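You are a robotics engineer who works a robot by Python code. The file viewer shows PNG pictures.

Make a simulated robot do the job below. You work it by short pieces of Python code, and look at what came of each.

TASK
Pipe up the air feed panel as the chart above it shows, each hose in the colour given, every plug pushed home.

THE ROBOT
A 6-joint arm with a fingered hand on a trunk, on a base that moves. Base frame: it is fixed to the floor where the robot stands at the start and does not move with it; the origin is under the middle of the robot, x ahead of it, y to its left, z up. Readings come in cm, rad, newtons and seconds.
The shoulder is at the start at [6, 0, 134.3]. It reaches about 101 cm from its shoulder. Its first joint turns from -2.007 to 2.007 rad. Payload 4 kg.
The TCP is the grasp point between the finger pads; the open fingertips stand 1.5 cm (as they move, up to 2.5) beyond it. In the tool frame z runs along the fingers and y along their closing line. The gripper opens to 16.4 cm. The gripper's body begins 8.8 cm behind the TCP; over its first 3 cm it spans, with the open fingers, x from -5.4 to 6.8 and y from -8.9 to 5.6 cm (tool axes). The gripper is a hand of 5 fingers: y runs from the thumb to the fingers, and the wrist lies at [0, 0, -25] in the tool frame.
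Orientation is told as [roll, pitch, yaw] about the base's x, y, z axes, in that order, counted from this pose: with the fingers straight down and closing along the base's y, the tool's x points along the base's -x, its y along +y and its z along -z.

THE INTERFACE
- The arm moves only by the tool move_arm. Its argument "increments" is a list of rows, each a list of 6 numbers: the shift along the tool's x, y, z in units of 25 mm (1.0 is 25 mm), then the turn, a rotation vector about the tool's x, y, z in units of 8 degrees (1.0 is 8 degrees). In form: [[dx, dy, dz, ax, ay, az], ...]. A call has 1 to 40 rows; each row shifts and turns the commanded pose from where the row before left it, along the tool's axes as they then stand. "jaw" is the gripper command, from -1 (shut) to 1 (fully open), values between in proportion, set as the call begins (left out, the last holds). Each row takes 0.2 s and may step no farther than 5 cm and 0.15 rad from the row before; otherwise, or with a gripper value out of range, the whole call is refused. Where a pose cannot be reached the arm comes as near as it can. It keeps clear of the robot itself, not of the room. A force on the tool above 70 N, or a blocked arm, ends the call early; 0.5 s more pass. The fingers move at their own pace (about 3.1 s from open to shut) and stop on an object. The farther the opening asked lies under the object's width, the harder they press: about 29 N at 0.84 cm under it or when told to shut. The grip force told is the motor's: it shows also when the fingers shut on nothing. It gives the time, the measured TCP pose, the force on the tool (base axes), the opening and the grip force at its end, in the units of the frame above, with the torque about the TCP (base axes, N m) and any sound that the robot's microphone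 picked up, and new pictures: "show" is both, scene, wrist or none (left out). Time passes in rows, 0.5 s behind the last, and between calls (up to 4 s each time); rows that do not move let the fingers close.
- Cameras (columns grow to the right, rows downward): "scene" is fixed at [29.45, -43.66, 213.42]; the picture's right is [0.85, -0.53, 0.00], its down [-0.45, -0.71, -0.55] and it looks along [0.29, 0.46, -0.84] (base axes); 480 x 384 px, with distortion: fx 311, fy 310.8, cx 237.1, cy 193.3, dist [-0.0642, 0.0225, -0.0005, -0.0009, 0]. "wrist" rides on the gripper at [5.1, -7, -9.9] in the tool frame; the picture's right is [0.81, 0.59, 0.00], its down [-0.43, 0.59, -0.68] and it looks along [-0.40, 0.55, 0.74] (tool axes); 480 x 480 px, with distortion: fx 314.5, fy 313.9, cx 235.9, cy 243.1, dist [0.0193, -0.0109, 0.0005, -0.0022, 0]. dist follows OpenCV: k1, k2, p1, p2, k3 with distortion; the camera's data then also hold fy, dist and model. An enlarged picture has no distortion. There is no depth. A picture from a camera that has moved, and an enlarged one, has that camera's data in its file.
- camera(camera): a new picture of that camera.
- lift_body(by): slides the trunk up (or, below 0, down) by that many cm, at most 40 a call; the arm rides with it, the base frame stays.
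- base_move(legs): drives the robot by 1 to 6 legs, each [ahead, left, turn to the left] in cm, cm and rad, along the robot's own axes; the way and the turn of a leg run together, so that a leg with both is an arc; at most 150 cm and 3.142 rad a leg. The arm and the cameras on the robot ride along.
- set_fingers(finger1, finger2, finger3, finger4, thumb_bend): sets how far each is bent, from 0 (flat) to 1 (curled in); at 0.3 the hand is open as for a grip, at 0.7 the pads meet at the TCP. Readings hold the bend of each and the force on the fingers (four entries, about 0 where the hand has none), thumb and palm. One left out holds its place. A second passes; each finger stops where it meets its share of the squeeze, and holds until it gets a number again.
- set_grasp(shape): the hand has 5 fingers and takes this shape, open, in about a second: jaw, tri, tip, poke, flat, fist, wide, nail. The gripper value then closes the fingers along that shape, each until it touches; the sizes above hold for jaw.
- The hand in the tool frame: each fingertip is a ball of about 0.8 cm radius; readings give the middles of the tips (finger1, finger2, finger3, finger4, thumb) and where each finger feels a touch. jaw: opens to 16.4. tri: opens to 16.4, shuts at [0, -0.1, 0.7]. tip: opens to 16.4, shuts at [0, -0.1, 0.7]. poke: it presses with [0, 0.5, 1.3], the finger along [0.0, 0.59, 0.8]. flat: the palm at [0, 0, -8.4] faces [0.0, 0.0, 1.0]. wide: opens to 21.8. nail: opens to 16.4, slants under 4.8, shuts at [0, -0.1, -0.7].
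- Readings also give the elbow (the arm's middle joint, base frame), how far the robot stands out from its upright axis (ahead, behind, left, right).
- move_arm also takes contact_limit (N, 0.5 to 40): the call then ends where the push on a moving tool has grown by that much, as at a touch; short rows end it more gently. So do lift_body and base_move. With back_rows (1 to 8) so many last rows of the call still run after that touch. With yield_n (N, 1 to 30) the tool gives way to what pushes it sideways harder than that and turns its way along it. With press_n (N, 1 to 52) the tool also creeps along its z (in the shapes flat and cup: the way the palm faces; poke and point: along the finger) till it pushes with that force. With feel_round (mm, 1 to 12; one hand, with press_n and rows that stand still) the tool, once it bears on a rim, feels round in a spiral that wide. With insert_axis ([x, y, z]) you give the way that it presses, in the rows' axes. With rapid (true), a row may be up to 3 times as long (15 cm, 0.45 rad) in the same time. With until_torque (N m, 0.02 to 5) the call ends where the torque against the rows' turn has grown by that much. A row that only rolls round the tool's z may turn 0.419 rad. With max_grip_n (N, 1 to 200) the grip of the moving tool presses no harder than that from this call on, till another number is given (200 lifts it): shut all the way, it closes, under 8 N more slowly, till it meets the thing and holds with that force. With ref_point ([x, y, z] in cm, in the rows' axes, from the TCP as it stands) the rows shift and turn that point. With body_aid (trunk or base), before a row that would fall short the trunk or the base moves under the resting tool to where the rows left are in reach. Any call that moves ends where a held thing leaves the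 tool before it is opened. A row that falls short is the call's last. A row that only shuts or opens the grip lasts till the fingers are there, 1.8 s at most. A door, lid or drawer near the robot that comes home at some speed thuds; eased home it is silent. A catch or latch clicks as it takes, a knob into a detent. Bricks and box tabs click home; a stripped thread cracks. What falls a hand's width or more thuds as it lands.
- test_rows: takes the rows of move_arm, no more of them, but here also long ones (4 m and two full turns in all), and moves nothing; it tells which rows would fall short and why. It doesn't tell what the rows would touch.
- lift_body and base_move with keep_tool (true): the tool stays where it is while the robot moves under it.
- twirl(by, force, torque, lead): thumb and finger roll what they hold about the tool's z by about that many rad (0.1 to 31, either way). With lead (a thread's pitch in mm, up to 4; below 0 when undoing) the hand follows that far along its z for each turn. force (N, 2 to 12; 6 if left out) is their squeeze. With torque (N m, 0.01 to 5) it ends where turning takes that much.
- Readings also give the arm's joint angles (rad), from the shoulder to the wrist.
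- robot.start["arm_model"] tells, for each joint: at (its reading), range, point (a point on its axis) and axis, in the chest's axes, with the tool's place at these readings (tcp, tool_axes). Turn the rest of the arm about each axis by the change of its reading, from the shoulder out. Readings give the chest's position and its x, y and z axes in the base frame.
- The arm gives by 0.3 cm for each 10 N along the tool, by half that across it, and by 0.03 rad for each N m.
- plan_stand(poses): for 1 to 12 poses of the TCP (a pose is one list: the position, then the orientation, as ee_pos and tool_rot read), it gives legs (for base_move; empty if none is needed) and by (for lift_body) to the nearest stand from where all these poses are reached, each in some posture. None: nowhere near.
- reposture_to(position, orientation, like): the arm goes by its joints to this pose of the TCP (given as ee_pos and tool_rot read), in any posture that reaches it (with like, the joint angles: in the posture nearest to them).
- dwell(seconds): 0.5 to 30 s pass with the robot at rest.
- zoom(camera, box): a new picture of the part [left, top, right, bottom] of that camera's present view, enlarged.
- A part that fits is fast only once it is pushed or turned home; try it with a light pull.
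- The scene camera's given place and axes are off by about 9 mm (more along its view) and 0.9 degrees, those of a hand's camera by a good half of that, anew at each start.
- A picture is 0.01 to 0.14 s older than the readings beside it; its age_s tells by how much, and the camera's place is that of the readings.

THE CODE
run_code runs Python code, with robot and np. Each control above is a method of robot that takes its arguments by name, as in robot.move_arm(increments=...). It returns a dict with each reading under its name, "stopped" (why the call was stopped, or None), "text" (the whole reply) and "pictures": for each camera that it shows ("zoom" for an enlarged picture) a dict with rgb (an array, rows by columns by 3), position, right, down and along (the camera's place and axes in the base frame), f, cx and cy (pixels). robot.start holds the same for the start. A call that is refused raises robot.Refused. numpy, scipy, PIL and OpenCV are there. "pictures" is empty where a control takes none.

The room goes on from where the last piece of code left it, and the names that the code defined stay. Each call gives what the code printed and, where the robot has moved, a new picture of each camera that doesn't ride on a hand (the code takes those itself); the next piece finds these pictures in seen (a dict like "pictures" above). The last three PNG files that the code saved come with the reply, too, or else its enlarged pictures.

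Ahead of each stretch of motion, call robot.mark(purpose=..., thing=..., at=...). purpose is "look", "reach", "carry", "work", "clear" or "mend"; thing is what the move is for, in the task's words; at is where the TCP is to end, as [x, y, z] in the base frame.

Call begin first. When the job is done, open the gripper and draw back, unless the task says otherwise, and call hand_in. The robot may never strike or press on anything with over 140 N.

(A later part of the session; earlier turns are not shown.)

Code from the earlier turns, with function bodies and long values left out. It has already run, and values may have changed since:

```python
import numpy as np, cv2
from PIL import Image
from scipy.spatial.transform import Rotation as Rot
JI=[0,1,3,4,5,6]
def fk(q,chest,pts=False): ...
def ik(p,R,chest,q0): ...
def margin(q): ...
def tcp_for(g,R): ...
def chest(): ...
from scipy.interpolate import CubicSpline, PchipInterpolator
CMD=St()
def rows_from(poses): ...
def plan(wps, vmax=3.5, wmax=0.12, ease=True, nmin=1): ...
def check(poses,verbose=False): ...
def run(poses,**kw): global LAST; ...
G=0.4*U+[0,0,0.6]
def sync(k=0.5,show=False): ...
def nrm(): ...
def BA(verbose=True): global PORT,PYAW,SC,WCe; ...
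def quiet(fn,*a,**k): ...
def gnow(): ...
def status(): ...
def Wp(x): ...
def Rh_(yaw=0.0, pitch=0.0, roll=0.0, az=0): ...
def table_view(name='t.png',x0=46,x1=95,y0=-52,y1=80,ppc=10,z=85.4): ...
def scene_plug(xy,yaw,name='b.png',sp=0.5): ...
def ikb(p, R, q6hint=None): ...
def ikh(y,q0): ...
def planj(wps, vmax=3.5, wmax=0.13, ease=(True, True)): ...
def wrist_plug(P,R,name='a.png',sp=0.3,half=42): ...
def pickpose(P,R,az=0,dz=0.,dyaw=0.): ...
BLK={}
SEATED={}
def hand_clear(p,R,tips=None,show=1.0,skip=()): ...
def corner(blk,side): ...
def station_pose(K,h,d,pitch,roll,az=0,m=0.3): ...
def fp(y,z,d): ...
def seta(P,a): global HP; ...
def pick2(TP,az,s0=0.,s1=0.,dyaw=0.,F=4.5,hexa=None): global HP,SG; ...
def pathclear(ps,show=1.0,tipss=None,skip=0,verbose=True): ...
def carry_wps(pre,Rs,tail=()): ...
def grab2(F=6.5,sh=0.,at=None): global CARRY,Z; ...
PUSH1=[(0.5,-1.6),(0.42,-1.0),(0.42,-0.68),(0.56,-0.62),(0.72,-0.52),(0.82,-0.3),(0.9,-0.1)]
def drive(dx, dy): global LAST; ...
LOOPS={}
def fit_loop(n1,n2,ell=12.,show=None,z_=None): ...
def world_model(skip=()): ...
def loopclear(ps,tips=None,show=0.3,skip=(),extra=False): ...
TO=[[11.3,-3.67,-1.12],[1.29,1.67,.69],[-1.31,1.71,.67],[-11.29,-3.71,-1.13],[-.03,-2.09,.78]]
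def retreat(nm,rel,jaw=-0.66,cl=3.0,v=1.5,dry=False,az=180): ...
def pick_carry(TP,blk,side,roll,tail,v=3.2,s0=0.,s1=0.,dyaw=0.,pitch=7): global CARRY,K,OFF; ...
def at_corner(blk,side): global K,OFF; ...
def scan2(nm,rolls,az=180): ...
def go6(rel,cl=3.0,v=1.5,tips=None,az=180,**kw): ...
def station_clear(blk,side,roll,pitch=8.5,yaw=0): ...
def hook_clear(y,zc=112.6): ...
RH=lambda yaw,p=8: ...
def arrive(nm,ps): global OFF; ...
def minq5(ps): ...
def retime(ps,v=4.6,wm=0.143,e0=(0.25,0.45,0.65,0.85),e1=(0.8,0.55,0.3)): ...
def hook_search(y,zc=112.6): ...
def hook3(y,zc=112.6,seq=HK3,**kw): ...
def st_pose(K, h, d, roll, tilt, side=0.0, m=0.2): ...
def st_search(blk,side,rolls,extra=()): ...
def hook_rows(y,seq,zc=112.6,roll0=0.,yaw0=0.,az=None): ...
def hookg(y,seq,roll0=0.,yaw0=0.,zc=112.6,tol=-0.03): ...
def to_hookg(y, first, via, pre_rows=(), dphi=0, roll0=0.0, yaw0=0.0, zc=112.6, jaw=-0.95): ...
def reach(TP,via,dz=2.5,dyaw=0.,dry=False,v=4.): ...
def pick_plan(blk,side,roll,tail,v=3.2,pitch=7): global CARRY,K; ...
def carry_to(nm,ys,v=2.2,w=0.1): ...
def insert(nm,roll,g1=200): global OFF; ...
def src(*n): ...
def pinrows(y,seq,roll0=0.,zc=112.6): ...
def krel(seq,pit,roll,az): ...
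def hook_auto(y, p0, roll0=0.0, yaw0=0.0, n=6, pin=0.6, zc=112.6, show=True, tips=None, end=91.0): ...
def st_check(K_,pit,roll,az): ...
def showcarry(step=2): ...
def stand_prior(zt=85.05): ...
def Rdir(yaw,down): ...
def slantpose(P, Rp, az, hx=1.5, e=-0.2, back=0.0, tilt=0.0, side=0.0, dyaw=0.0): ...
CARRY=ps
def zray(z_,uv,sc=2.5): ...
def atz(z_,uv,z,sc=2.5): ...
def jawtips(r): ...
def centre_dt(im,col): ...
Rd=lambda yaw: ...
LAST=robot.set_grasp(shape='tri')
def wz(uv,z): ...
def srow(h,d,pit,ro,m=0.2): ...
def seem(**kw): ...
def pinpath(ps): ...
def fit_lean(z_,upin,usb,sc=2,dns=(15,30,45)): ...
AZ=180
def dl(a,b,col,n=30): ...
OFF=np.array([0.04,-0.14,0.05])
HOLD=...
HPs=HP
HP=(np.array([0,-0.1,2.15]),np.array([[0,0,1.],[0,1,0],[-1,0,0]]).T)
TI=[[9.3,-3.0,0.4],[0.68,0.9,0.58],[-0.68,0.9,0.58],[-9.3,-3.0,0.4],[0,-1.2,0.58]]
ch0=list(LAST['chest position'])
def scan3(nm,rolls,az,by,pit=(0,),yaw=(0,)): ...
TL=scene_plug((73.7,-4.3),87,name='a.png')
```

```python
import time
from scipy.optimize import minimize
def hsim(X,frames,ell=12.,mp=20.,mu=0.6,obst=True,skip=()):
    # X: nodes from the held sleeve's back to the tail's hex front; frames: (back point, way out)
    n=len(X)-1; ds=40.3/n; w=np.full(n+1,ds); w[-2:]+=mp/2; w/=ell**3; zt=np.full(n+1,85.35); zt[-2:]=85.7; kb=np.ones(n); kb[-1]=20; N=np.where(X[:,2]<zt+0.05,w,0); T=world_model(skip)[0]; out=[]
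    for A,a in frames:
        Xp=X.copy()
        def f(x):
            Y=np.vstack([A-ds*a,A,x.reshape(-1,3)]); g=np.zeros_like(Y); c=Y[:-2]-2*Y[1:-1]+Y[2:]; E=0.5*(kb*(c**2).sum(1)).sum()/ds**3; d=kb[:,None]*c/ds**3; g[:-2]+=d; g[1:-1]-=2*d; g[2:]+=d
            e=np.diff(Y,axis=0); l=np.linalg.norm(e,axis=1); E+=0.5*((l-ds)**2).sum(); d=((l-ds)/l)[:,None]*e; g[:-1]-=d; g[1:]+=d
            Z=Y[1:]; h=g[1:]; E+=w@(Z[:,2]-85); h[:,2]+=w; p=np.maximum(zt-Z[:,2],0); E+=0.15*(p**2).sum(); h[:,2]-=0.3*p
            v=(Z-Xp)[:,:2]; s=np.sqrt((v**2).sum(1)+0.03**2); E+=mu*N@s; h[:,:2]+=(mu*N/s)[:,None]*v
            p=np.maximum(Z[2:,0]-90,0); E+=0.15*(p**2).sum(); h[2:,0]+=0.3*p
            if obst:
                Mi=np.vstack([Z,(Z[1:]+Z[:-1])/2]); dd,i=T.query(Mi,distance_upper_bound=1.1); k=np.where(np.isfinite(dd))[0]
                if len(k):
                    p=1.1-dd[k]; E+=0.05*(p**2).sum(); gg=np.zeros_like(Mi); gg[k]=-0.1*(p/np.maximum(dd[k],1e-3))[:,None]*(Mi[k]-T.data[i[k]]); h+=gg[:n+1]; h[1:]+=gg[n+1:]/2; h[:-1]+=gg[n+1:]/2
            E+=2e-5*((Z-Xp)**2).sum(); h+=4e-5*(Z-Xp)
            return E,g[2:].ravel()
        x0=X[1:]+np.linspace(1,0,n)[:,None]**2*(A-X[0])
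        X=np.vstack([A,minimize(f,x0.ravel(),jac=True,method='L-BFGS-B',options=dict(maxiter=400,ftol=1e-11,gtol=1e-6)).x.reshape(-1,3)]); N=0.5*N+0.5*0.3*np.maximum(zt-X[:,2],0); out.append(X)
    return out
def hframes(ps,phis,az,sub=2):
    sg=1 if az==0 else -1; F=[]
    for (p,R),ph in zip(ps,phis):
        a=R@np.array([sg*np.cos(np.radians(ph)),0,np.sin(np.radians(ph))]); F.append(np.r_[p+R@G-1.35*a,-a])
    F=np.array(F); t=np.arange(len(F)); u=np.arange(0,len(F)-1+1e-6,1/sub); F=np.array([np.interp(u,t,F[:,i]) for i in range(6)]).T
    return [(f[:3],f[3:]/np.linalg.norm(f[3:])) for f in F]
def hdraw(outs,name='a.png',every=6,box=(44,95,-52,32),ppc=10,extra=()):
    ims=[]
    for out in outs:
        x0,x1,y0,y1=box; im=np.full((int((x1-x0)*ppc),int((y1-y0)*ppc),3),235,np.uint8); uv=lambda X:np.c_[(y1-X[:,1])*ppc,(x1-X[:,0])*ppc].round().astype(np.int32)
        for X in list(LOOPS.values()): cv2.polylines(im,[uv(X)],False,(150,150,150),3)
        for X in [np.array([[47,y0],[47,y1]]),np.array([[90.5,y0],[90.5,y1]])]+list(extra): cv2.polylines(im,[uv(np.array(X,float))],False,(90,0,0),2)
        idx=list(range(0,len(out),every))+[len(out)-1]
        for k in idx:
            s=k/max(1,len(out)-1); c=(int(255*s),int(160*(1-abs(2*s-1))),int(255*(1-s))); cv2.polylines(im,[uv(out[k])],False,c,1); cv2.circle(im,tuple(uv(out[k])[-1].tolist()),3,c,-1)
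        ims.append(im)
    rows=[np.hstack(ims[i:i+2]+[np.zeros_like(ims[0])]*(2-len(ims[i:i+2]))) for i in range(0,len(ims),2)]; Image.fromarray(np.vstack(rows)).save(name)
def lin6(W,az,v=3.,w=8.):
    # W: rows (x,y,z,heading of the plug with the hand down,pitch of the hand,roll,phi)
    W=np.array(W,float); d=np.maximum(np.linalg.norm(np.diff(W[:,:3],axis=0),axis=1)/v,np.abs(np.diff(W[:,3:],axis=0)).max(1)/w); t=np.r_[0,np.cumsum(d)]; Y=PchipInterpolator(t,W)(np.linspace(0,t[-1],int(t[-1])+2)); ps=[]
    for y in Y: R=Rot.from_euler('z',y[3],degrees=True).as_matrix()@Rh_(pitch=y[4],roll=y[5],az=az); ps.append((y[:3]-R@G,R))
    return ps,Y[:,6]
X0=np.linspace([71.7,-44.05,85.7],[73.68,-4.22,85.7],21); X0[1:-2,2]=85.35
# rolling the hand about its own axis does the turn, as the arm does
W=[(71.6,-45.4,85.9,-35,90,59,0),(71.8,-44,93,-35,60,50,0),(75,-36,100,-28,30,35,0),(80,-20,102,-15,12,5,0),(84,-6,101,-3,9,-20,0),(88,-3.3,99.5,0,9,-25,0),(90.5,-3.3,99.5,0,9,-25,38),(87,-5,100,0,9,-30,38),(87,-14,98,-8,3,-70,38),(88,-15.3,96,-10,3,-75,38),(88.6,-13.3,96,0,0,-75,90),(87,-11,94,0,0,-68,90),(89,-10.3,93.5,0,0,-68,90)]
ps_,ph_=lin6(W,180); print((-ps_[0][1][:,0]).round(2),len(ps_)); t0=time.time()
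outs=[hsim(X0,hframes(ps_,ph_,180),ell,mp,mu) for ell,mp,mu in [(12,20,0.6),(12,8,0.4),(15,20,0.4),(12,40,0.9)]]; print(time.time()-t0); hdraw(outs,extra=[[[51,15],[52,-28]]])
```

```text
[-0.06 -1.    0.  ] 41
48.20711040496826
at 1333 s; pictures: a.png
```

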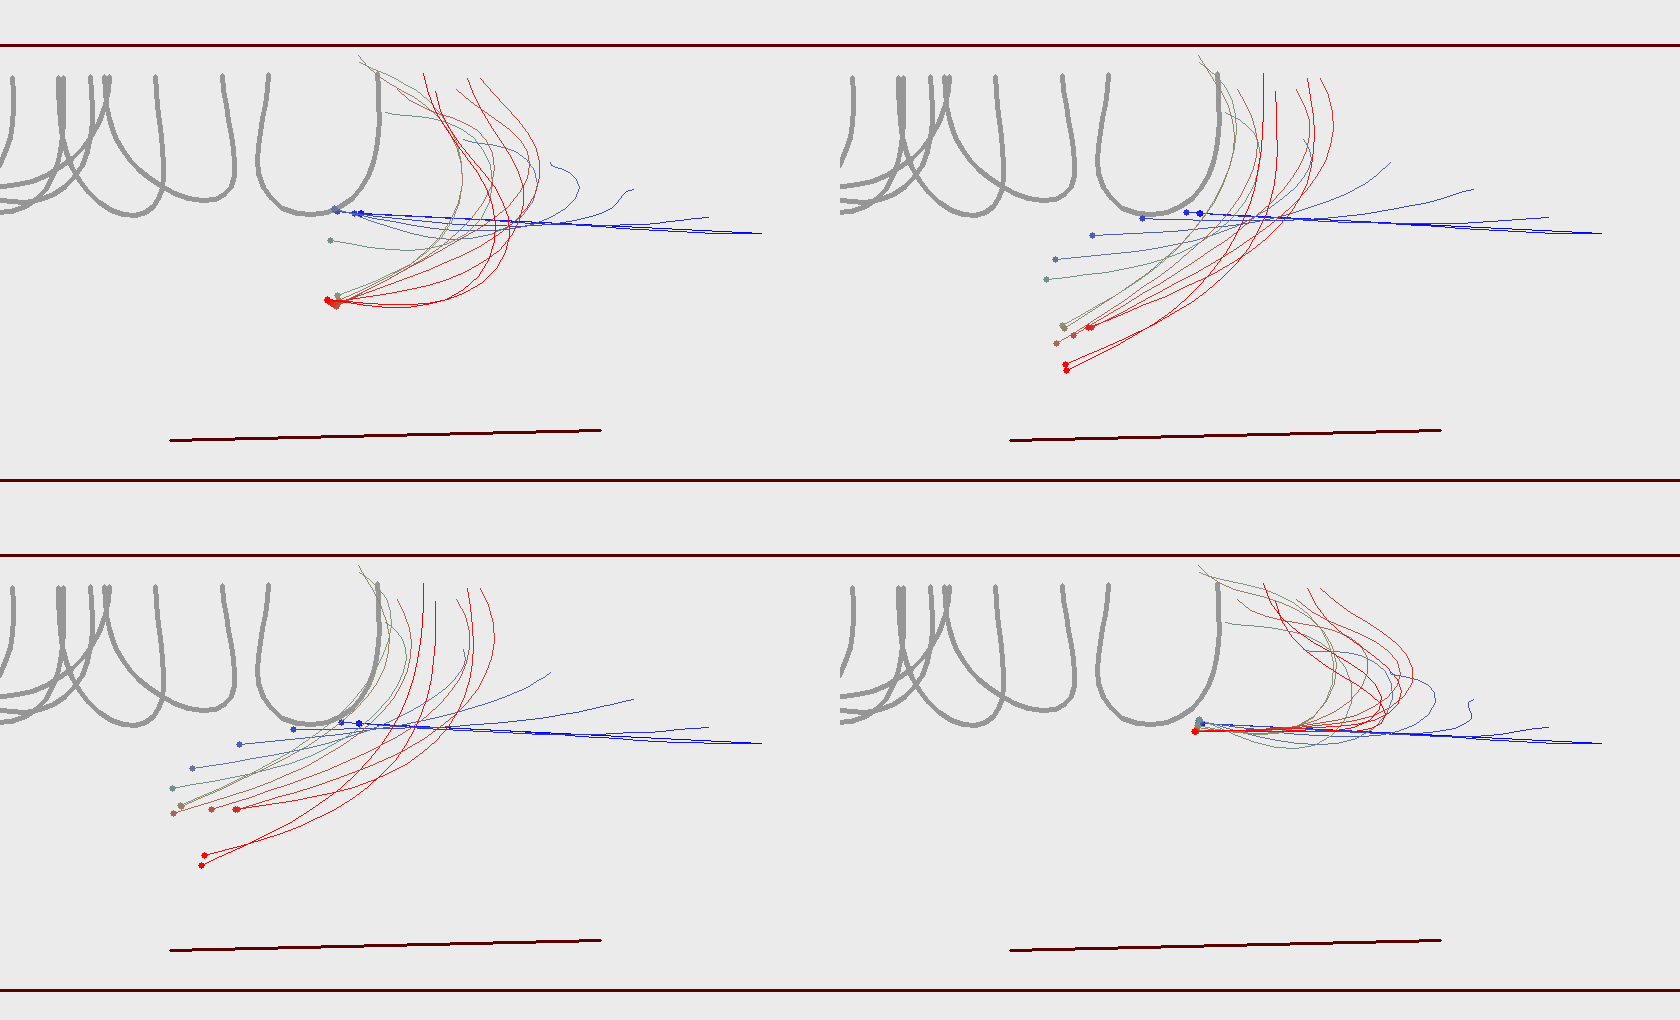

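```python
def st_rows(K_,seq,roll,tilt,side=0.,m=0.2): return [(tcp_for(g,R),R) for g,R in [st_pose(K_,h,d,roll,tilt,side,m) for h,d in seq]]
SEQ=[(0.8,-2.6)]+PUSH1+[(.93,.08),(.95,.22)]
K=corner('DWELL','L')+OFF
print(np.round(st_pose(K,.9,0,-12,9,0)[1],3),np.round(station_pose(K,.9,0,9,12,180,.2)[1],3))
for ro in (-20,-28,-35):
    for ti in (9,):
        for si in (-6,0,3,6):
            ps=st_rows(K,SEQ,ro,ti,si); print(ro,ti,si,end=' '); pathclear(ps,0.6,(HOLD,))
def ehook_rows(E,th,seq,roll0=0.,yaw0=0.,az=None):
    # E: a point of the block's front edge; th: where the plug points (degrees clockwise from up); rows (along,d,pitch)
    az=AZ if az is None else az; Rt=Rot.from_rotvec(np.radians(th)*nrm()).as_matrix(); u=Rt@np.array([0,0,1.]); out=[]
    for z,d,p in [s[:3] for s in seq]: R=Rt@Rh_(pitch=p,yaw=yaw0,roll=roll0,az=az); out.append((tcp_for(E+z*u+d*nrm(),R),R))
    return out
seta([-1.35,-0.15,1.55],[-0.77,0,0.64]); SG=-1
for zz,r0,pt in [(96.5,20,8),(96.5,10,8),(97.3,10,8),(97.3,20,10),(95,20,8)]:
    sq=quiet(hook_auto,-2.6,pt,r0,0,n=4,pin=0.65,show=False); ps=ehook_rows(fp(-12.9,zz,0),-90,sq,r0); print(zz,r0,pt,np.round(sq[1],2),end=' '); pathclear(ps,0.6,(HOLD,)); loopclear(ps,HOLD,0.5)
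    LAST['chest position']=[ch0[0],-4,ch0[2]]; print([np.degrees(ikb(*ps[i])[0][JI]).round(0) for i in (0,-1)]); LAST['chest position']=ch0
```

```text
[[-0.154 -0.012  0.988]
 [-0.207  0.978 -0.021]
 [-0.966 -0.208 -0.153]] [[-0.151 -0.044  0.988]
 [-0.21   0.978  0.012]
 [-0.966 -0.205 -0.156]]
-20 9 -6 clear {'f1-DWELL': (-0.01, 9), 'f4-PLATE': (0.16, 9), 'f2-DWELL': (0.18, 8), 'th-DWELL': (0.29, 3)}
-20 9 0 clear {'f2-DWELL': (0.18, 8), 'f1-DWELL': (0.3, 9), 'th-DWELL': (0.35, 3), 'f1-plug DW_IN': (0.4, 9), 'f4-PLATE': (0.46, 9)}
-20 9 3 clear {'f1-plug DW_IN': (0.16, 9), 'f2-DWELL': (0.17, 9), 'th-DWELL': (0.38, 3), 'f1-DWELL': (0.45, 9)}
-20 9 6 clear {'f1-plug DW_IN': (-0.09, 9), 'f2-DWELL': (0.16, 9), 'th-DWELL': (0.41, 3)}
-28 9 -6 clear {'f1-DWELL': (-0.01, 9), 'f2-DWELL': (0.15, 7), 'f4-PLATE': (0.16, 9), 'th-DWELL': (0.42, 3)}
-28 9 0 clear {'f2-DWELL': (0.15, 7), 'f1-DWELL': (0.3, 9), 'f4-PLATE': (0.46, 9), 'th-DWELL': (0.47, 3)}
-28 9 3 clear {'f2-DWELL': (0.14, 8), 'f1-DWELL': (0.45, 9), 'th-DWELL': (0.49, 3)}
-28 9 6 clear {'f2-DWELL': (0.13, 9), 'th-DWELL': (0.51, 3)}
-35 9 -6 clear {'f1-DWELL': (-0.01, 9), 'f2-DWELL': (0.1, 8), 'f4-PLATE': (0.16, 9), 'th-DWELL': (0.52, 3)}
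-35 9 0 clear {'f2-DWELL': (0.1, 8), 'f1-DWELL': (0.3, 9), 'f4-PLATE': (0.46, 9), 'th-DWELL': (0.56, 3)}
-35 9 3 clear {'f2-DWELL': (0.09, 9), 'f1-DWELL': (0.45, 9), 'th-DWELL': (0.57, 3)}
-35 9 6 clear {'f2-DWELL': (0.08, 9), 'th-DWELL': (0.59, 3)}
96.5 20 8 [-1.79 -1.05  8.    0.    0.  ] clear {'f3-DWELL': (0.36, 1)}
loops {}
[array([   8.,   69.,   85.,   -0.,  -64., -160.]), array([  10.,   69.,   86.,  -11.,  -64., -155.])]
96.5 10 8 [-1.87 -1.07  8.    0.    0.  ] clear {'f3-DWELL': (0.54, 1)}
loops {}
[array([   8.,   69.,   85.,   -1.,  -64., -170.]), array([  10.,   69.,   86.,  -11.,  -64., -165.])]
97.3 10 8 [-1.87 -1.07  8.    0.    0.  ] clear {'f3-DWELL': (0.54, 1)}
loops {}
[array([   8.,   68.,   85.,   -1.,  -63., -170.]), array([  10.,   67.,   86.,  -11.,  -64., -165.])]
97.3 20 10 [-1.73 -1.11 10.    0.    0.  ] clear {'f3-DWELL': (0.34, 1)}
loops {}
[array([   7.,   68.,   86.,    3.,  -63., -161.]), array([  10.,   67.,   86.,  -11.,  -64., -155.])]
95 20 8 [-1.79 -1.05  8.    0.    0.  ] clear {'f3-DWELL': (0.36, 1)}
loops {}
[array([   8.,   71.,   83.,   -0.,  -64., -160.]), array([  10.,   71.,   84.,  -11.,  -65., -156.])]
at 1333 s; pictures: none, as the robot has not moved
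```

```python
HP=HPs; AZ=180; COL='yellow'; NM='DW_OUT'
robot.mark(purpose='reach',thing='yellow hose plug',at=[71.6,-45.4,86.5])
drive(0,-35.3); print(gnow(),np.degrees(LAST['joint angles']).round(0))
TP=scene_plug((71.5,-47),-93.8); reach(TP,[((70.5,-27,108),0.45),((71.3,-41,97),0.85)],dry=True)
```

```text
None [2.74, -6.15, 0.003] [70.14, -14.49, 115.14] [2.95, -5.75, 121.9]
[ 70.829 -14.695 114.824] [ 11.  18.   0. 133.  -9. -49. -18.]
scene plug [ 71.52 -47.04  85.81] yaw -93.8 score 50.6
rows 15 margin 13 end q [ 32.  78.  34.  -0.  68. -28.] table 6.6 2.4 face 18.4 99.0
rows 15 margin 13 deg, max dq 0.31, min|q5| 4, end q [ 32.  78.  34.  -0.  68. -28.]
clear {}
loops {}
at the pick: margin 14 spare tips [[68.9, -33.9], [69.5, -36.3], [67.4, -56.4], [68.3, -54.1]] loops {}
not run
at 1336 s; pictures: scene, b.png
```

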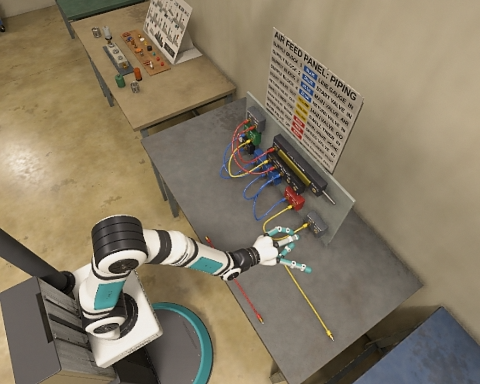

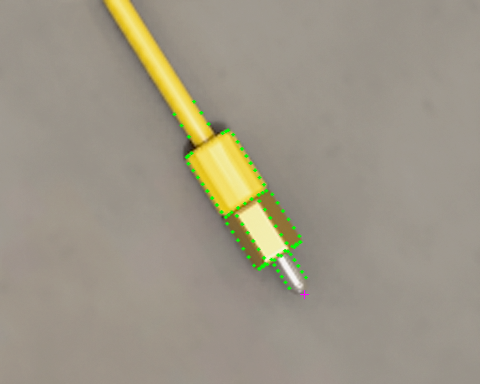

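```python
def reach(TP,via,dz=2.5,dyaw=0.,dry=False,v=4.):
    g,R=pickpose(*TP,AZ,dz,dyaw); ps,m,_,_=planj([(np.array(a,float),u) for a,u in via]+[(g+[0,0,5.5],0.98),(g,R)],v,0.14); ps=retime(ps,v,0.14,(0.4,0.75),(0.75,0.5,0.3)); m=check(ps); c=pathclear(ps,2,(TO,)); lc=loopclear(ps,TO,1.0)
    g0,R0_=pickpose(*TP,AZ,0,dyaw); p=tcp_for(g0,R0_); print('at the pick: margin %.0f'%np.degrees(margin(ikb(p,R0_)[0])),'spare tips',[(p+R0_@np.array(t))[:2].round(1).tolist() for t in (TO[0],HOLD[0],TO[3],HOLD[3])],end=' '); loopclear([(p+OFF,R0_)],HOLD,0.5)
    tr=robot.test_rows(increments=rows_from(ps)[:40])['text']; print(tr.split('\n')[0])
    if dry or m<0.02 or c<0.5 or min([v_[0] for v_ in lc.values()],default=1)<-0.5 or 'every row' not in tr: print('not run'); return TP
    robot.mark(purpose='reach',thing=COL+' hose plug',at=list(map(float,g0)))
    quiet(run,ps,jaw=-0.66); status(); sync(0.6); return wrist_plug(*TP)
TP=reach(TP,[((70.5,-27,108),0.45),((71.3,-41,97),0.85)],v=3.6)
```

```text
rows 15 margin 13 end q [ 32.  78.  34.  -0.  68. -28.] table 6.5 2.4 face 18.5 99.0
rows 15 margin 13 deg, max dq 0.30, min|q5| 4, end q [ 32.  78.  34.  -0.  68. -28.]
clear {}
loops {}
at the pick: margin 14 spare tips [[68.9, -33.9], [69.5, -36.3], [67.4, -56.4], [68.3, -54.1]] loops {}
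every row is in reach
t 1338.3 tcp [ 70.29 -26.37 108.86] F [-0.7 -0.1 -0.4] ff [0.0, 0.1, 0.1, 0.1, 0.0] w 2.75  
wrist plug [ 71.52 -47.04  85.73] d [-0.   -0.   -0.08] yaw -93.8 score -0.0 meas-cmd [0.   0.05 0.02]
at 1338 s; pictures: scene, a.png
```

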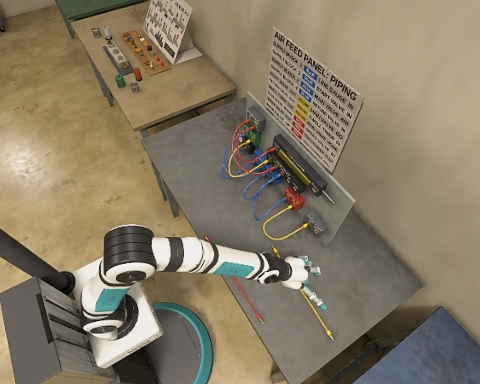

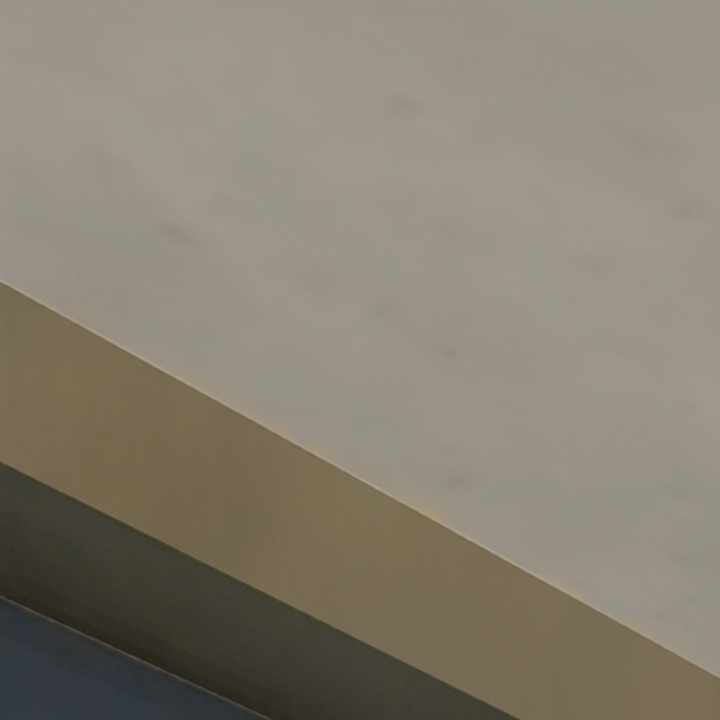

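```python
print([l for l in LAST['text'].split('\n') if 'short' in l or 'joint ang' in l]); sync(0.7,True)
g,R=pickpose(*TP,AZ,2.5,0.); q0=np.array(LAST['joint angles'])
ps,m,_,_=planj([(np.array([71.3,-40,98.]),0.7),(g+[0,0,5.5],0.97),(g,R)],3.4,0.13,q0=q0); check(ps,True)
```

```text
['joint angles: [0.323, 0.367, 0.0, 2.012, -0.243, -0.012, -0.232]', "out of reach, approached as far as the arm can: row 6 (row 6: the arm can't take that pose from this posture; short by 2.4 cm and 0.087 rad)"]
est-cmd [0.003 0.049 0.024] [-0.007 -0.115 -0.057] [-0.099 -0.021  0.057]
rows 11 margin 13 end q [ 32.  77.  35.  -0.  68. -28.] table 6.1 2.4 face 23.5 99.0
[ 70.355 -27.321 108.159] [ 19.  23. 113. -13.   2. -14.]
[ 70.508 -29.204 106.73 ] [ 20.  26. 109. -12.   8. -16.]
[ 70.714 -31.724 104.821] [ 22.  30. 102. -10.  16. -17.]
[ 70.922 -34.254 102.908] [ 23.  35.  95.  -8.  24. -19.]
[ 71.131 -36.793 100.99 ] [ 25.  41.  86.  -6.  32. -21.]
[ 71.338 -39.34   99.067] [ 27.  48.  76.  -5.  41. -23.]
[ 71.578 -42.354  97.228] [ 29.  56.  63.  -3.  53. -25.]
[ 71.794 -45.099  95.331] [ 32.  67.  45.  -1.  66. -27.]
[ 71.825 -45.4    92.764] [ 32.  72.  39.  -0.  68. -28.]
[ 71.829 -45.404  90.277] [ 32.  76.  36.  -0.  68. -28.]
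[ 71.83  -45.404  89.   ] [ 32.  77.  35.  -0.  68. -28.]
rows 11 margin 13 deg, max dq 0.31, min|q5| 2, end q [ 32.  77.  35.  -0.  68. -28.]
at 1338 s; pictures: none, as the robot has not moved
```

```python
ps,m,_,_=planj([(np.array([71.3,-40,98.]),0.7),(g+[0,0,5.5],0.97),(g,R)],3.2,0.125,ease=(False,True),q0=q0); check(ps)
robot.mark(purpose='reach',thing='yellow hose plug',at=list(map(float,pickpose(*TP,AZ,0,0.)[0])))
quiet(run,ps,jaw=-0.66); status(); print([l for l in LAST['text'].split('\n') if 'short' in l or 'joint ang' in l]); sync(0.6); TP=wrist_plug(*TP)
```

```text
rows 12 margin 13 end q [ 32.  77.  35.  -0.  68. -28.] table 5.6 2.4 face 99.0 99.0
rows 12 margin 13 deg, max dq 0.26, min|q5| 6, end q [ 32.  77.  35.  -0.  68. -28.]
t 1341.8 tcp [ 71.83 -45.4   89.  ] F [ 0.4 -0.4 -0.4] ff [0.0, 0.0, 0.0, 0.0, 0.1] w 2.75  
['joint angles: [0.559, 1.328, 0.0, 0.651, 0.002, 1.162, -0.49]']
wrist plug [ 71.31 -47.12  85.75] d [-0.21 -0.08  0.01] yaw -91.8 score 30.8 meas-cmd [-0.06  0.15 -0.15]
at 1342 s; pictures: scene, a.png
```

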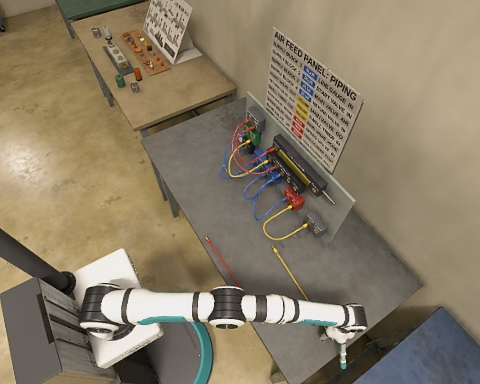

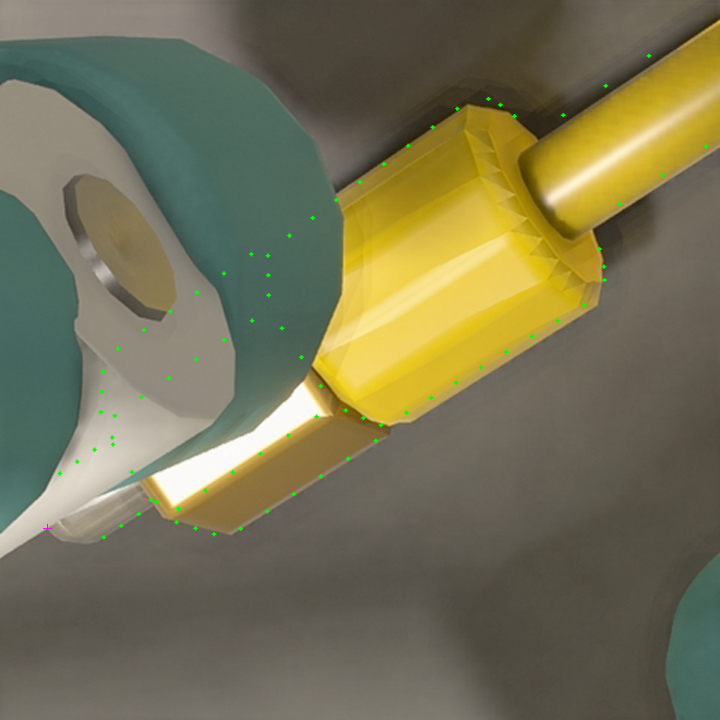

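```python
pick2(TP,AZ); print(CMD.p)
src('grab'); import dis; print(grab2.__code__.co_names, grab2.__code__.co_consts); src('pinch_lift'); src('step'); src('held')
```

```text
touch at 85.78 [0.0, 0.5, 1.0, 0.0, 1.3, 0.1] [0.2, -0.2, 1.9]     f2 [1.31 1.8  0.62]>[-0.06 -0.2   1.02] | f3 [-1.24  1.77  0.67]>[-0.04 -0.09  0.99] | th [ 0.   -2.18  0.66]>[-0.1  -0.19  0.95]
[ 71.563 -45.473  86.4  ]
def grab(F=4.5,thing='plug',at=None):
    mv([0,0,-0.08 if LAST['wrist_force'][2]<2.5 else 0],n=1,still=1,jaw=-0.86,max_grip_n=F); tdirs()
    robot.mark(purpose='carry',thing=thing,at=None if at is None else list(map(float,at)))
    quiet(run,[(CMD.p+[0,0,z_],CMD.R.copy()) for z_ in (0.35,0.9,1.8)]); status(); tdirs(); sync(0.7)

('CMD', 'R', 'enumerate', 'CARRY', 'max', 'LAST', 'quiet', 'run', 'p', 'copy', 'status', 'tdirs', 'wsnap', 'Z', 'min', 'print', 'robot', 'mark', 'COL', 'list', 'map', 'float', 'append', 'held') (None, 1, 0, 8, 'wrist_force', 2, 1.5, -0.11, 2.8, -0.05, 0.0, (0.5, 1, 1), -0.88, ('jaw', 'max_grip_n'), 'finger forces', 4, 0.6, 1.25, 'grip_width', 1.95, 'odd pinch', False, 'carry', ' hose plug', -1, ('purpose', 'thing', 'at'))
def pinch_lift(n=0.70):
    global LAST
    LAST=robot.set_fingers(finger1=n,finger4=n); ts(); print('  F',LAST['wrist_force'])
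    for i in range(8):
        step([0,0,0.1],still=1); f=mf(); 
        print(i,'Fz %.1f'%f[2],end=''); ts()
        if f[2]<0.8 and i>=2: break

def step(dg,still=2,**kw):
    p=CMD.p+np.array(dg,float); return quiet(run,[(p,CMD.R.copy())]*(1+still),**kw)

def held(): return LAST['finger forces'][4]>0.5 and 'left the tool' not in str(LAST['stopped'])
at 1344 s; pictures: scene
```

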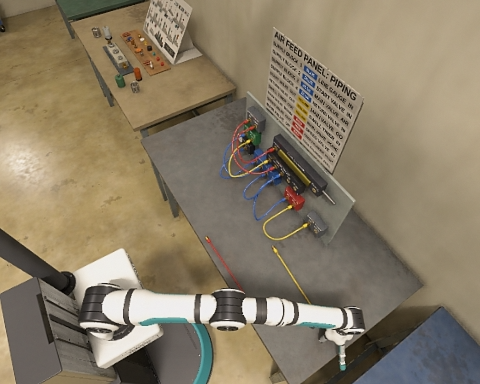

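```python
OFF=np.array([0.0,0.0,0.1]); K=corner('DWELL','L')+OFF; STA=(-30,9,3); pre,Rs=st_pose(K,0.8,-2.6,*STA)
def mkcarry(tail,pre,Rs,v=3.2):
    global CARRY
    ps,m,c1,c2=planj(carry_wps(pre,Rs,[(np.array(g,float),u) for g,u in tail]),v,0.14); CARRY=retime(ps,v,0.14); m=check(CARRY); c=pathclear(CARRY,1.5,(HOLD,),skip=4); loopclear(CARRY[3:],HOLD,0.8)
    q=np.array(LAST['joint angles']); Q=[]
    for p,R in CARRY: q,e=ik(p,R,chest(),q); Q.append(np.degrees(q[JI]).round(0))
    Q=np.array(Q); i=int(np.argmin(abs(Q[:,4]))); print(Q[max(0,i-2):i+3]); return m>0.02 and c>0.3
print(mkcarry([((69,-41,100),0.66),((70,-30,104),0.8),((77,-14,104),0.94),((83.5,-5,101.5),0.995)],pre,Rs)); showcarry(3)
rest=st_rows(K,SEQ[1:]+[(.95,-2.)],*STA); sq=[(-2.1,-3,8),(-1.87,-1.07,8),(-1.2,-1.5,4),(-0.35,-1.8,0.5)]; rest+=ehook_rows(fp(-12.9,97,0),-90,sq,15); R=Rh_(roll=-68,az=180); rest+=[(PORT['DW_OUT']+OFF-d*nrm()-R@[0,0,2.15],R) for d in (2,0)]
ph_=[0]*len(CARRY)+[0,0,3,8,15,22,30,35,38,38]+[38,38,65,90,90,90]; print(len(ph_),len(CARRY+rest))
outs=[hsim(X0,hframes(CARRY+rest,ph_,180),ell,mp,mu) for ell,mp,mu in [(12,20,0.6),(12,8,0.4),(15,20,0.4),(12,40,0.9)]]; hdraw(outs,extra=[[[51,15],[52,-28]]])
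```

```text
rows 30 margin 16 end q [  -7.   59.   94.   16.  -57. -127.] table 0.9 6.0 face 3.6 0.8
rows 29 margin 16 deg, max dq 0.17, min|q5| 4, end q [  -7.   59.   94.   16.  -57. -127.]
clear {}
loops {}
[[ 32.  52.  82.   4.  21. -59.]
 [ 31.  49.  88.   5.  13. -65.]
 [ 31.  47.  93.   6.   4. -71.]
 [ 30.  46.  97.   9.  -4. -79.]
 [ 30.  43. 102.   9. -12. -84.]]
True
[ 71.4 -45.5  86.5] plug dir [-0.03 -1.    0.  ] z [ 0. -0. -1.]
[ 71.4 -45.   89.5] plug dir [ 0.12 -0.99  0.08] z [ 0.14 -0.06 -0.99]
[ 71.4 -43.9  92.2] plug dir [ 0.33 -0.88  0.33] z [ 0.38 -0.2  -0.91]
[ 71.4 -43.1  94.7] plug dir [ 0.44 -0.65  0.62] z [ 0.57 -0.34 -0.75]
[ 69.  -40.4 100.5] plug dir [ 0.45 -0.31  0.84] z [ 0.7  -0.46 -0.55]
[ 69.8 -31.8 103.8] plug dir [ 0.44 -0.03  0.9 ] z [ 0.8  -0.43 -0.41]
[ 72.3 -22.8 104. ] plug dir [0.38 0.21 0.9 ] z [ 0.89 -0.36 -0.29]
[ 76.7 -14.5 104. ] plug dir [0.29 0.38 0.88] z [ 0.95 -0.26 -0.2 ]
[ 81.7  -6.8 102.3] plug dir [0.19 0.48 0.86] z [ 0.98 -0.16 -0.13]
[ 87.4  -2.9 100. ] plug dir [0.15 0.49 0.86] z [ 0.99 -0.12 -0.11]
45 45
at 1344 s; pictures: a.png
```

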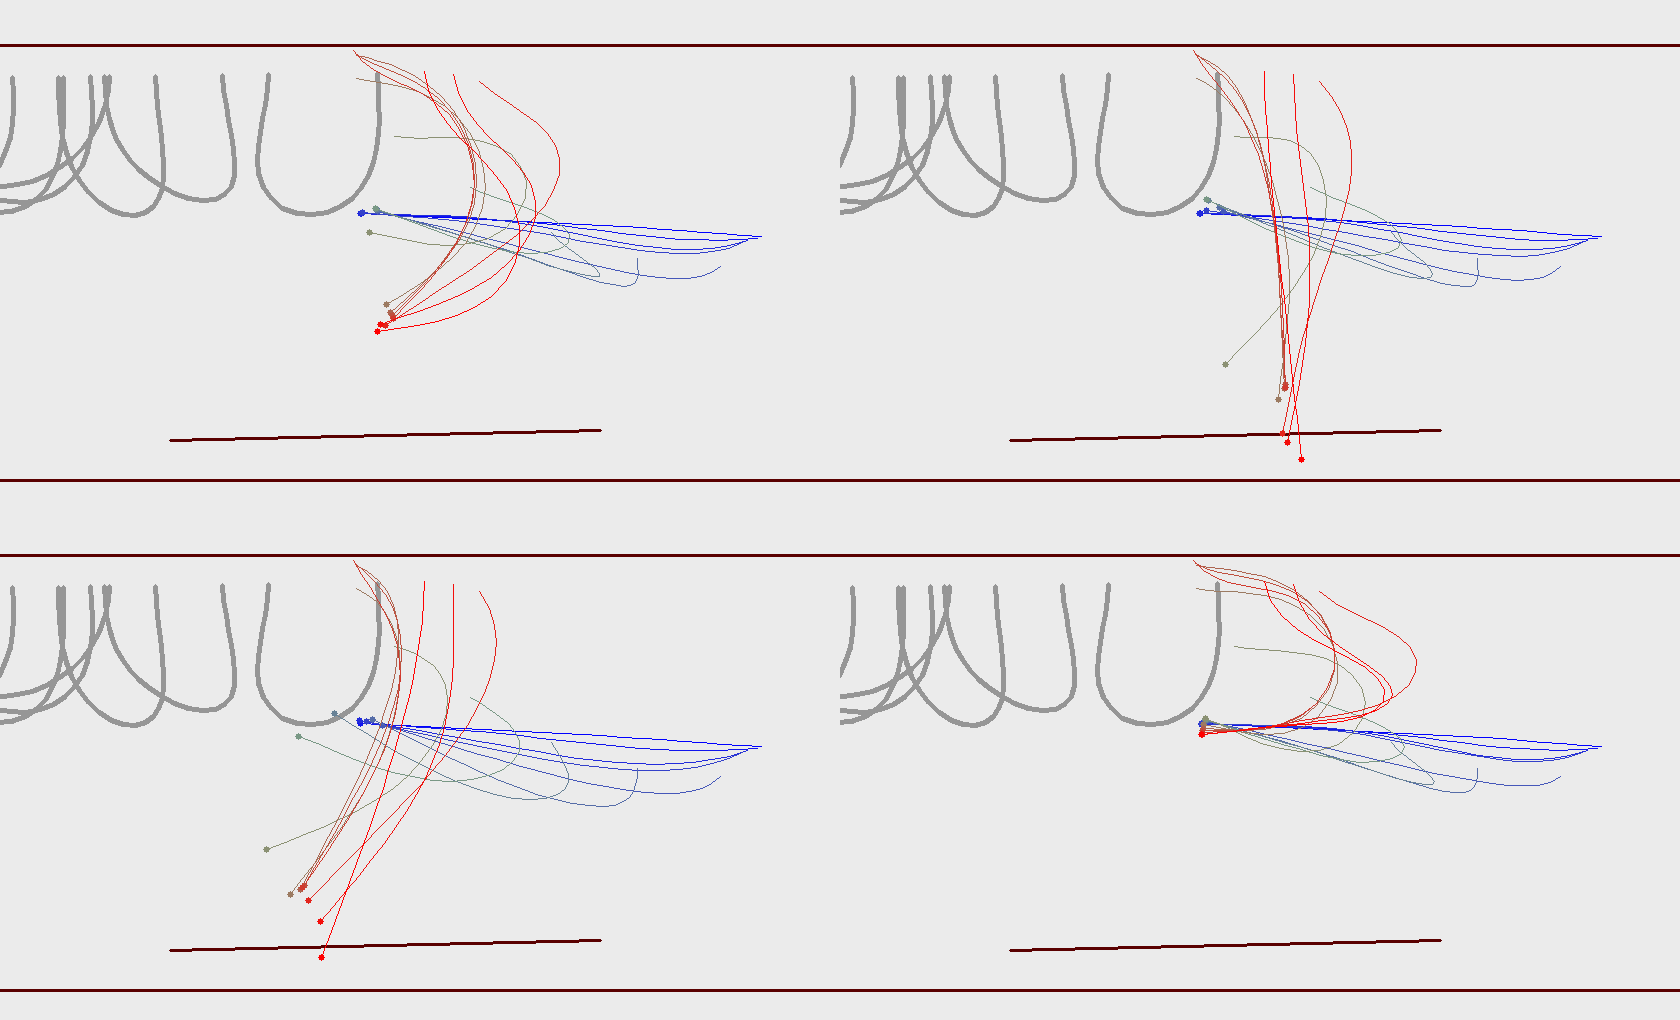

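```python
def planq(via,gR,v=3.2,wm=0.14,e0=(0.25,0.45,0.65,0.85),e1=(0.8,0.55,0.3),q6hint=None,post=()):
    # via: (pinch, share of the pitch, share of the last joint); the forearm roll is zero where the wrist is straight
    q0=np.array(LAST['joint angles']); q0,_=ik(CMD.p,CMD.R,chest(),q0); g1,R1=gR; q1,e=ikb(tcp_for(g1,R1),R1,q6hint); y0=np.r_[gnow(),q0[4],q0[1]+q0[3]+q0[5],q0[6]]; y1=np.r_[g1,q1[4],q1[1]+q1[3]+q1[5],q1[6]]
    Y=np.array([y0]+[np.r_[g,0,y0[4]+a*(y1[4]-y0[4]),y0[5]+b*(y1[5]-y0[5])] for g,a,b in via]+[y1]); D=np.diff(Y,axis=0); d=np.maximum(np.linalg.norm(D[:,:3],axis=1)/v,np.hypot(D[:,4],D[:,5])/wm); t=np.r_[0,np.cumsum(d)]
    Z=PchipInterpolator(t,Y)(np.linspace(0,t[-1],int(t[-1]*2)+2)); Z[:,3]=0; q=q0; q5=[]
    for y in Z: q,_=ikh(y,q); q5.append(q[5])
    q5=np.array(q5); s=np.linspace(0,1,len(Z)); sm=lambda x:np.clip(x,0,1)**2*(3-2*np.clip(x,0,1))
    if q5[0]*q5[-1]<0:
        k=np.where(np.abs(q5)<0.2)[0]; a,b=max(s[k[0]],0.05),min(s[k[-1]],0.95); Z[:,3]=y0[3]*(1-sm(s/a))+y1[3]*sm((s-b)/(1-b))
    else: Z[:,3]=y0[3]+(y1[3]-y0[3])*sm(s)
    ps=[]; q=q0
    for y in Z[1:]: q,e=ikh(y,q); ps.append(fk(q,chest()))
    ps[-1]=(tcp_for(g1,R1),R1)
    if len(post):
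        p0,R0_=CMD.p.copy(),CMD.R.copy(); CMD.p,CMD.R=ps[-1]
        try: ps=ps+plan(list(post),2.2,0.1,False)
        finally: CMD.p,CMD.R=p0,R0_
    ps=retime(ps,v,wm,e0,e1); q=q0; Q=[]
    for p,R in ps: q,e=ik(p,R,chest(),q); Q.append(np.degrees(q[JI]).round(0))
    Q=np.array(Q); i=int(np.argmin(abs(Q[:,4]))); print('near straight:',Q[max(0,i-1):i+2,3:].tolist()); return ps
def lift_via():
    g=gnow(); a=CMD.R[:,0]*SG; up=np.array([0,0,1.]); return [(g+1.6*up,0.01,0.0),(g+5*up-1.0*a,0.2,0.1),(g+7*up-1.8*a,0.34,0.2),(g+9*up-2.4*a,0.5,0.32)]
CARRY=planq(lift_via()+[((74.5,-37,99),0.7,0.5),((79,-25,101),0.87,0.66),((83,-11,101.5),0.97,0.87)],(pre,Rs)); m=check(CARRY); c=pathclear(CARRY,1.5,(HOLD,),skip=4); loopclear(CARRY[3:],HOLD,0.8); showcarry(3)
ph_=[0]*len(CARRY)+[0,0,3,8,15,22,30,35,38,38]+[38,38,65,90,90,90]
outs=[hsim(X0,hframes(CARRY+rest,ph_,180),ell,mp,mu) for ell,mp,mu in [(12,20,0.6),(12,8,0.4),(15,20,0.4),(12,40,0.6)]]; hdraw(outs,extra=[[[51,15],[52,-28]]])
```

```text
near straight: [[-0.0, 5.0, -55.0], [0.0, -4.0, -61.0], [0.0, -12.0, -66.0]]
rows 26 margin 16 deg, max dq 0.18, min|q5| 4, end q [  -7.   59.   94.   16.  -57. -127.]
clear {}
loops {}
[ 71.4 -45.5  86.6] plug dir [-0.03 -1.    0.  ] z [ 0.01 -0.   -1.  ]
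[ 71.4 -44.8  90. ] plug dir [ 0.07 -0.99  0.12] z [ 0.17 -0.11 -0.98]
[ 71.4 -43.6  92.9] plug dir [ 0.25 -0.89  0.38] z [ 0.43 -0.25 -0.87]
[ 71.8 -42.3  95.8] plug dir [ 0.34 -0.67  0.66] z [ 0.63 -0.36 -0.69]
[ 75.  -35.7  99.4] plug dir [ 0.36 -0.36  0.86] z [ 0.8  -0.37 -0.48]
[ 78.3 -27.1 100.8] plug dir [ 0.29 -0.12  0.95] z [ 0.89 -0.32 -0.32]
[ 80.8 -18.2 101.3] plug dir [0.24 0.11 0.96] z [ 0.94 -0.26 -0.21]
[ 83.8  -9.3 101.4] plug dir [0.19 0.34 0.92] z [ 0.97 -0.18 -0.14]
[87.7 -3.3 99.9] plug dir [0.16 0.47 0.87] z [ 0.99 -0.12 -0.11]
at 1344 s; pictures: a.png
```

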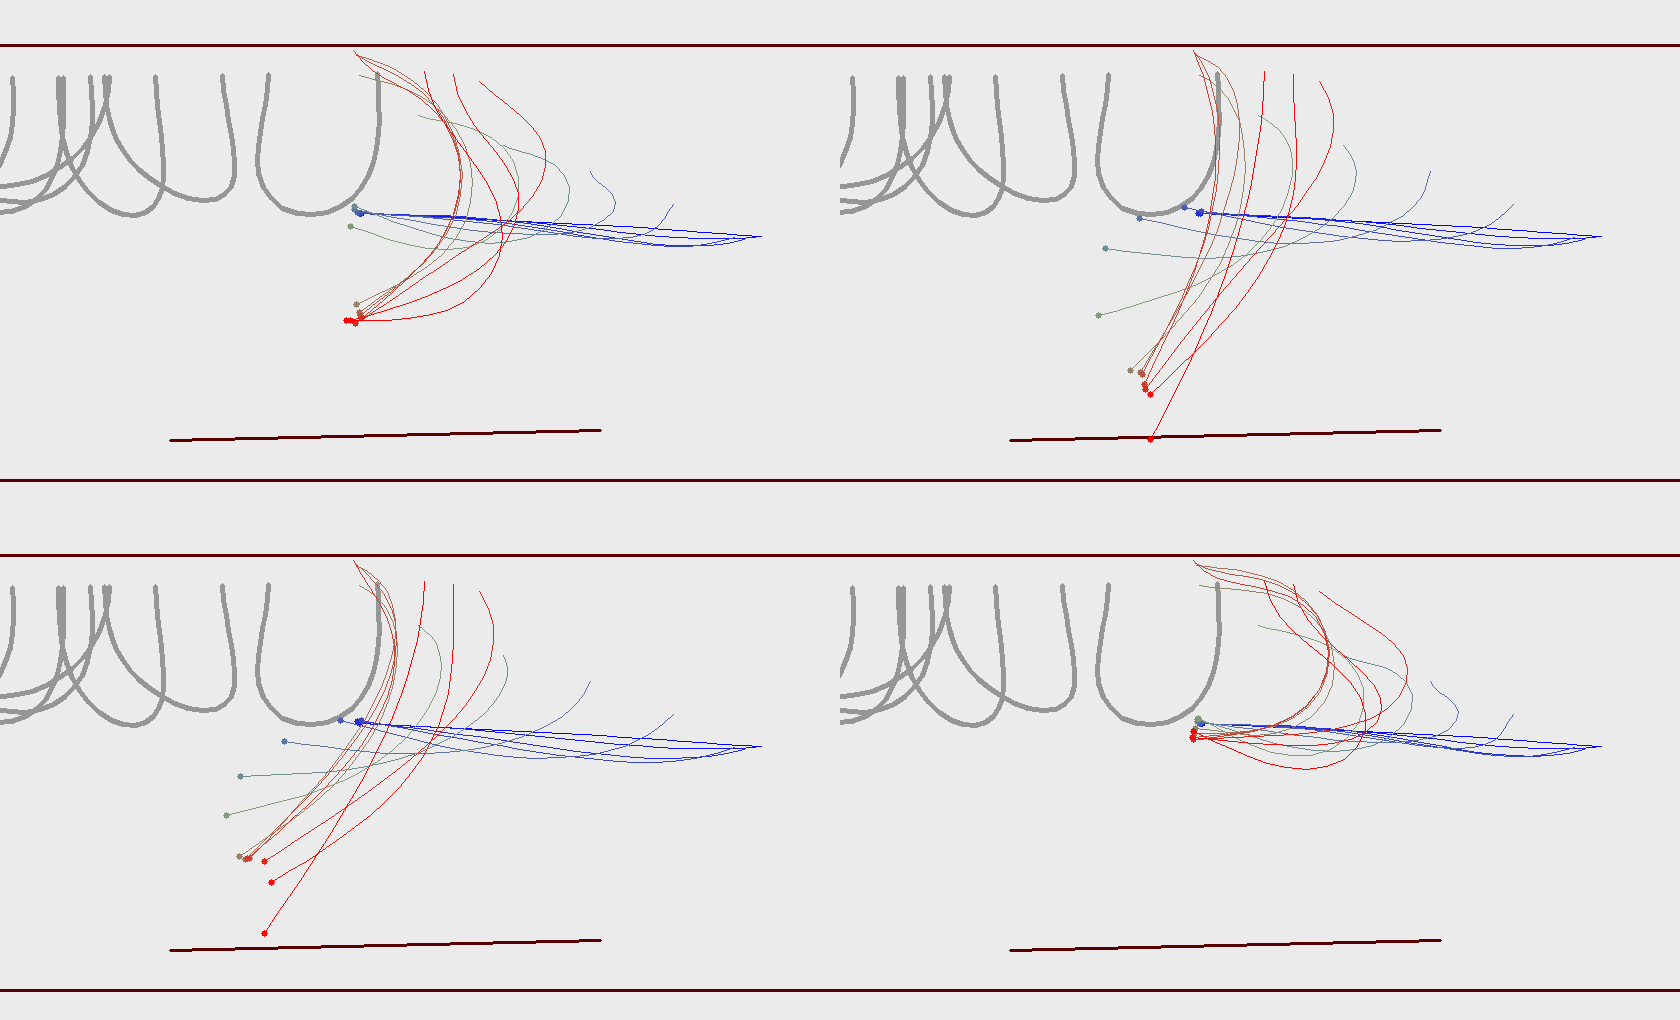

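```python
ok=grab2(); print(ok,[l for l in LAST['text'].split('\n') if 'short' in l])
if ok and np.linalg.norm(CMD.p-CARRY[-1][0])<1:
    sync(0.5); at_corner('DWELL','L')
table_view('c.png',y0=-55,y1=35,ppc=12)
```

```text
t 1344.7 tcp [ 71.56 -45.47  86.35] F [-0.2 -0.2  4. ] ff [0.1, 2.6, 3.9, 0.0, 7.5] w 1.45  
    f2 [0.76 1.23 0.62]>[-0.09 -0.67  0.02] | f3 [-0.73  1.12  0.56]>[ 0.05 -0.48  0.21] | th [ 0.02 -1.29  0.57]>[-0.04  0.33  0.33]
t 1351.0 tcp [87.62 -2.35 99.68] F [ 0.1 -0.3  0. ] ff [0.0, 2.7, 3.0, 0.1, 5.7] w 1.43  
    f2 [0.85 1.09 0.67]>[ 0.02 -0.56 -0.09] | f3 [-0.79  1.08  0.64]>[ 0.   -0.61  0.01] | th [-0.06 -1.36  0.62]>[0.02 0.58 0.01]
True []
UP [-0.23 -0.09  0.08] 83% | HOME [-0.28 -0.16  0.06] 96% => off [-0.2  -0.06  0.08] sd [0.1  0.13 0.04]
scores [64.3, 64.3] sreg [-0.04 -0.04] P [-1.6  -0.33  0.86] a [-0.998 -0.041 -0.038] phi -2.2 e 0.28 hexahead 1.59 | f2(n-0.28 d1.35 F2.7) f3(n-0.25 d1.40 F3.0) th(n-0.30 d1.13 F5.7)
at 1351 s; pictures: scene, a.png, b.png, c.png
```

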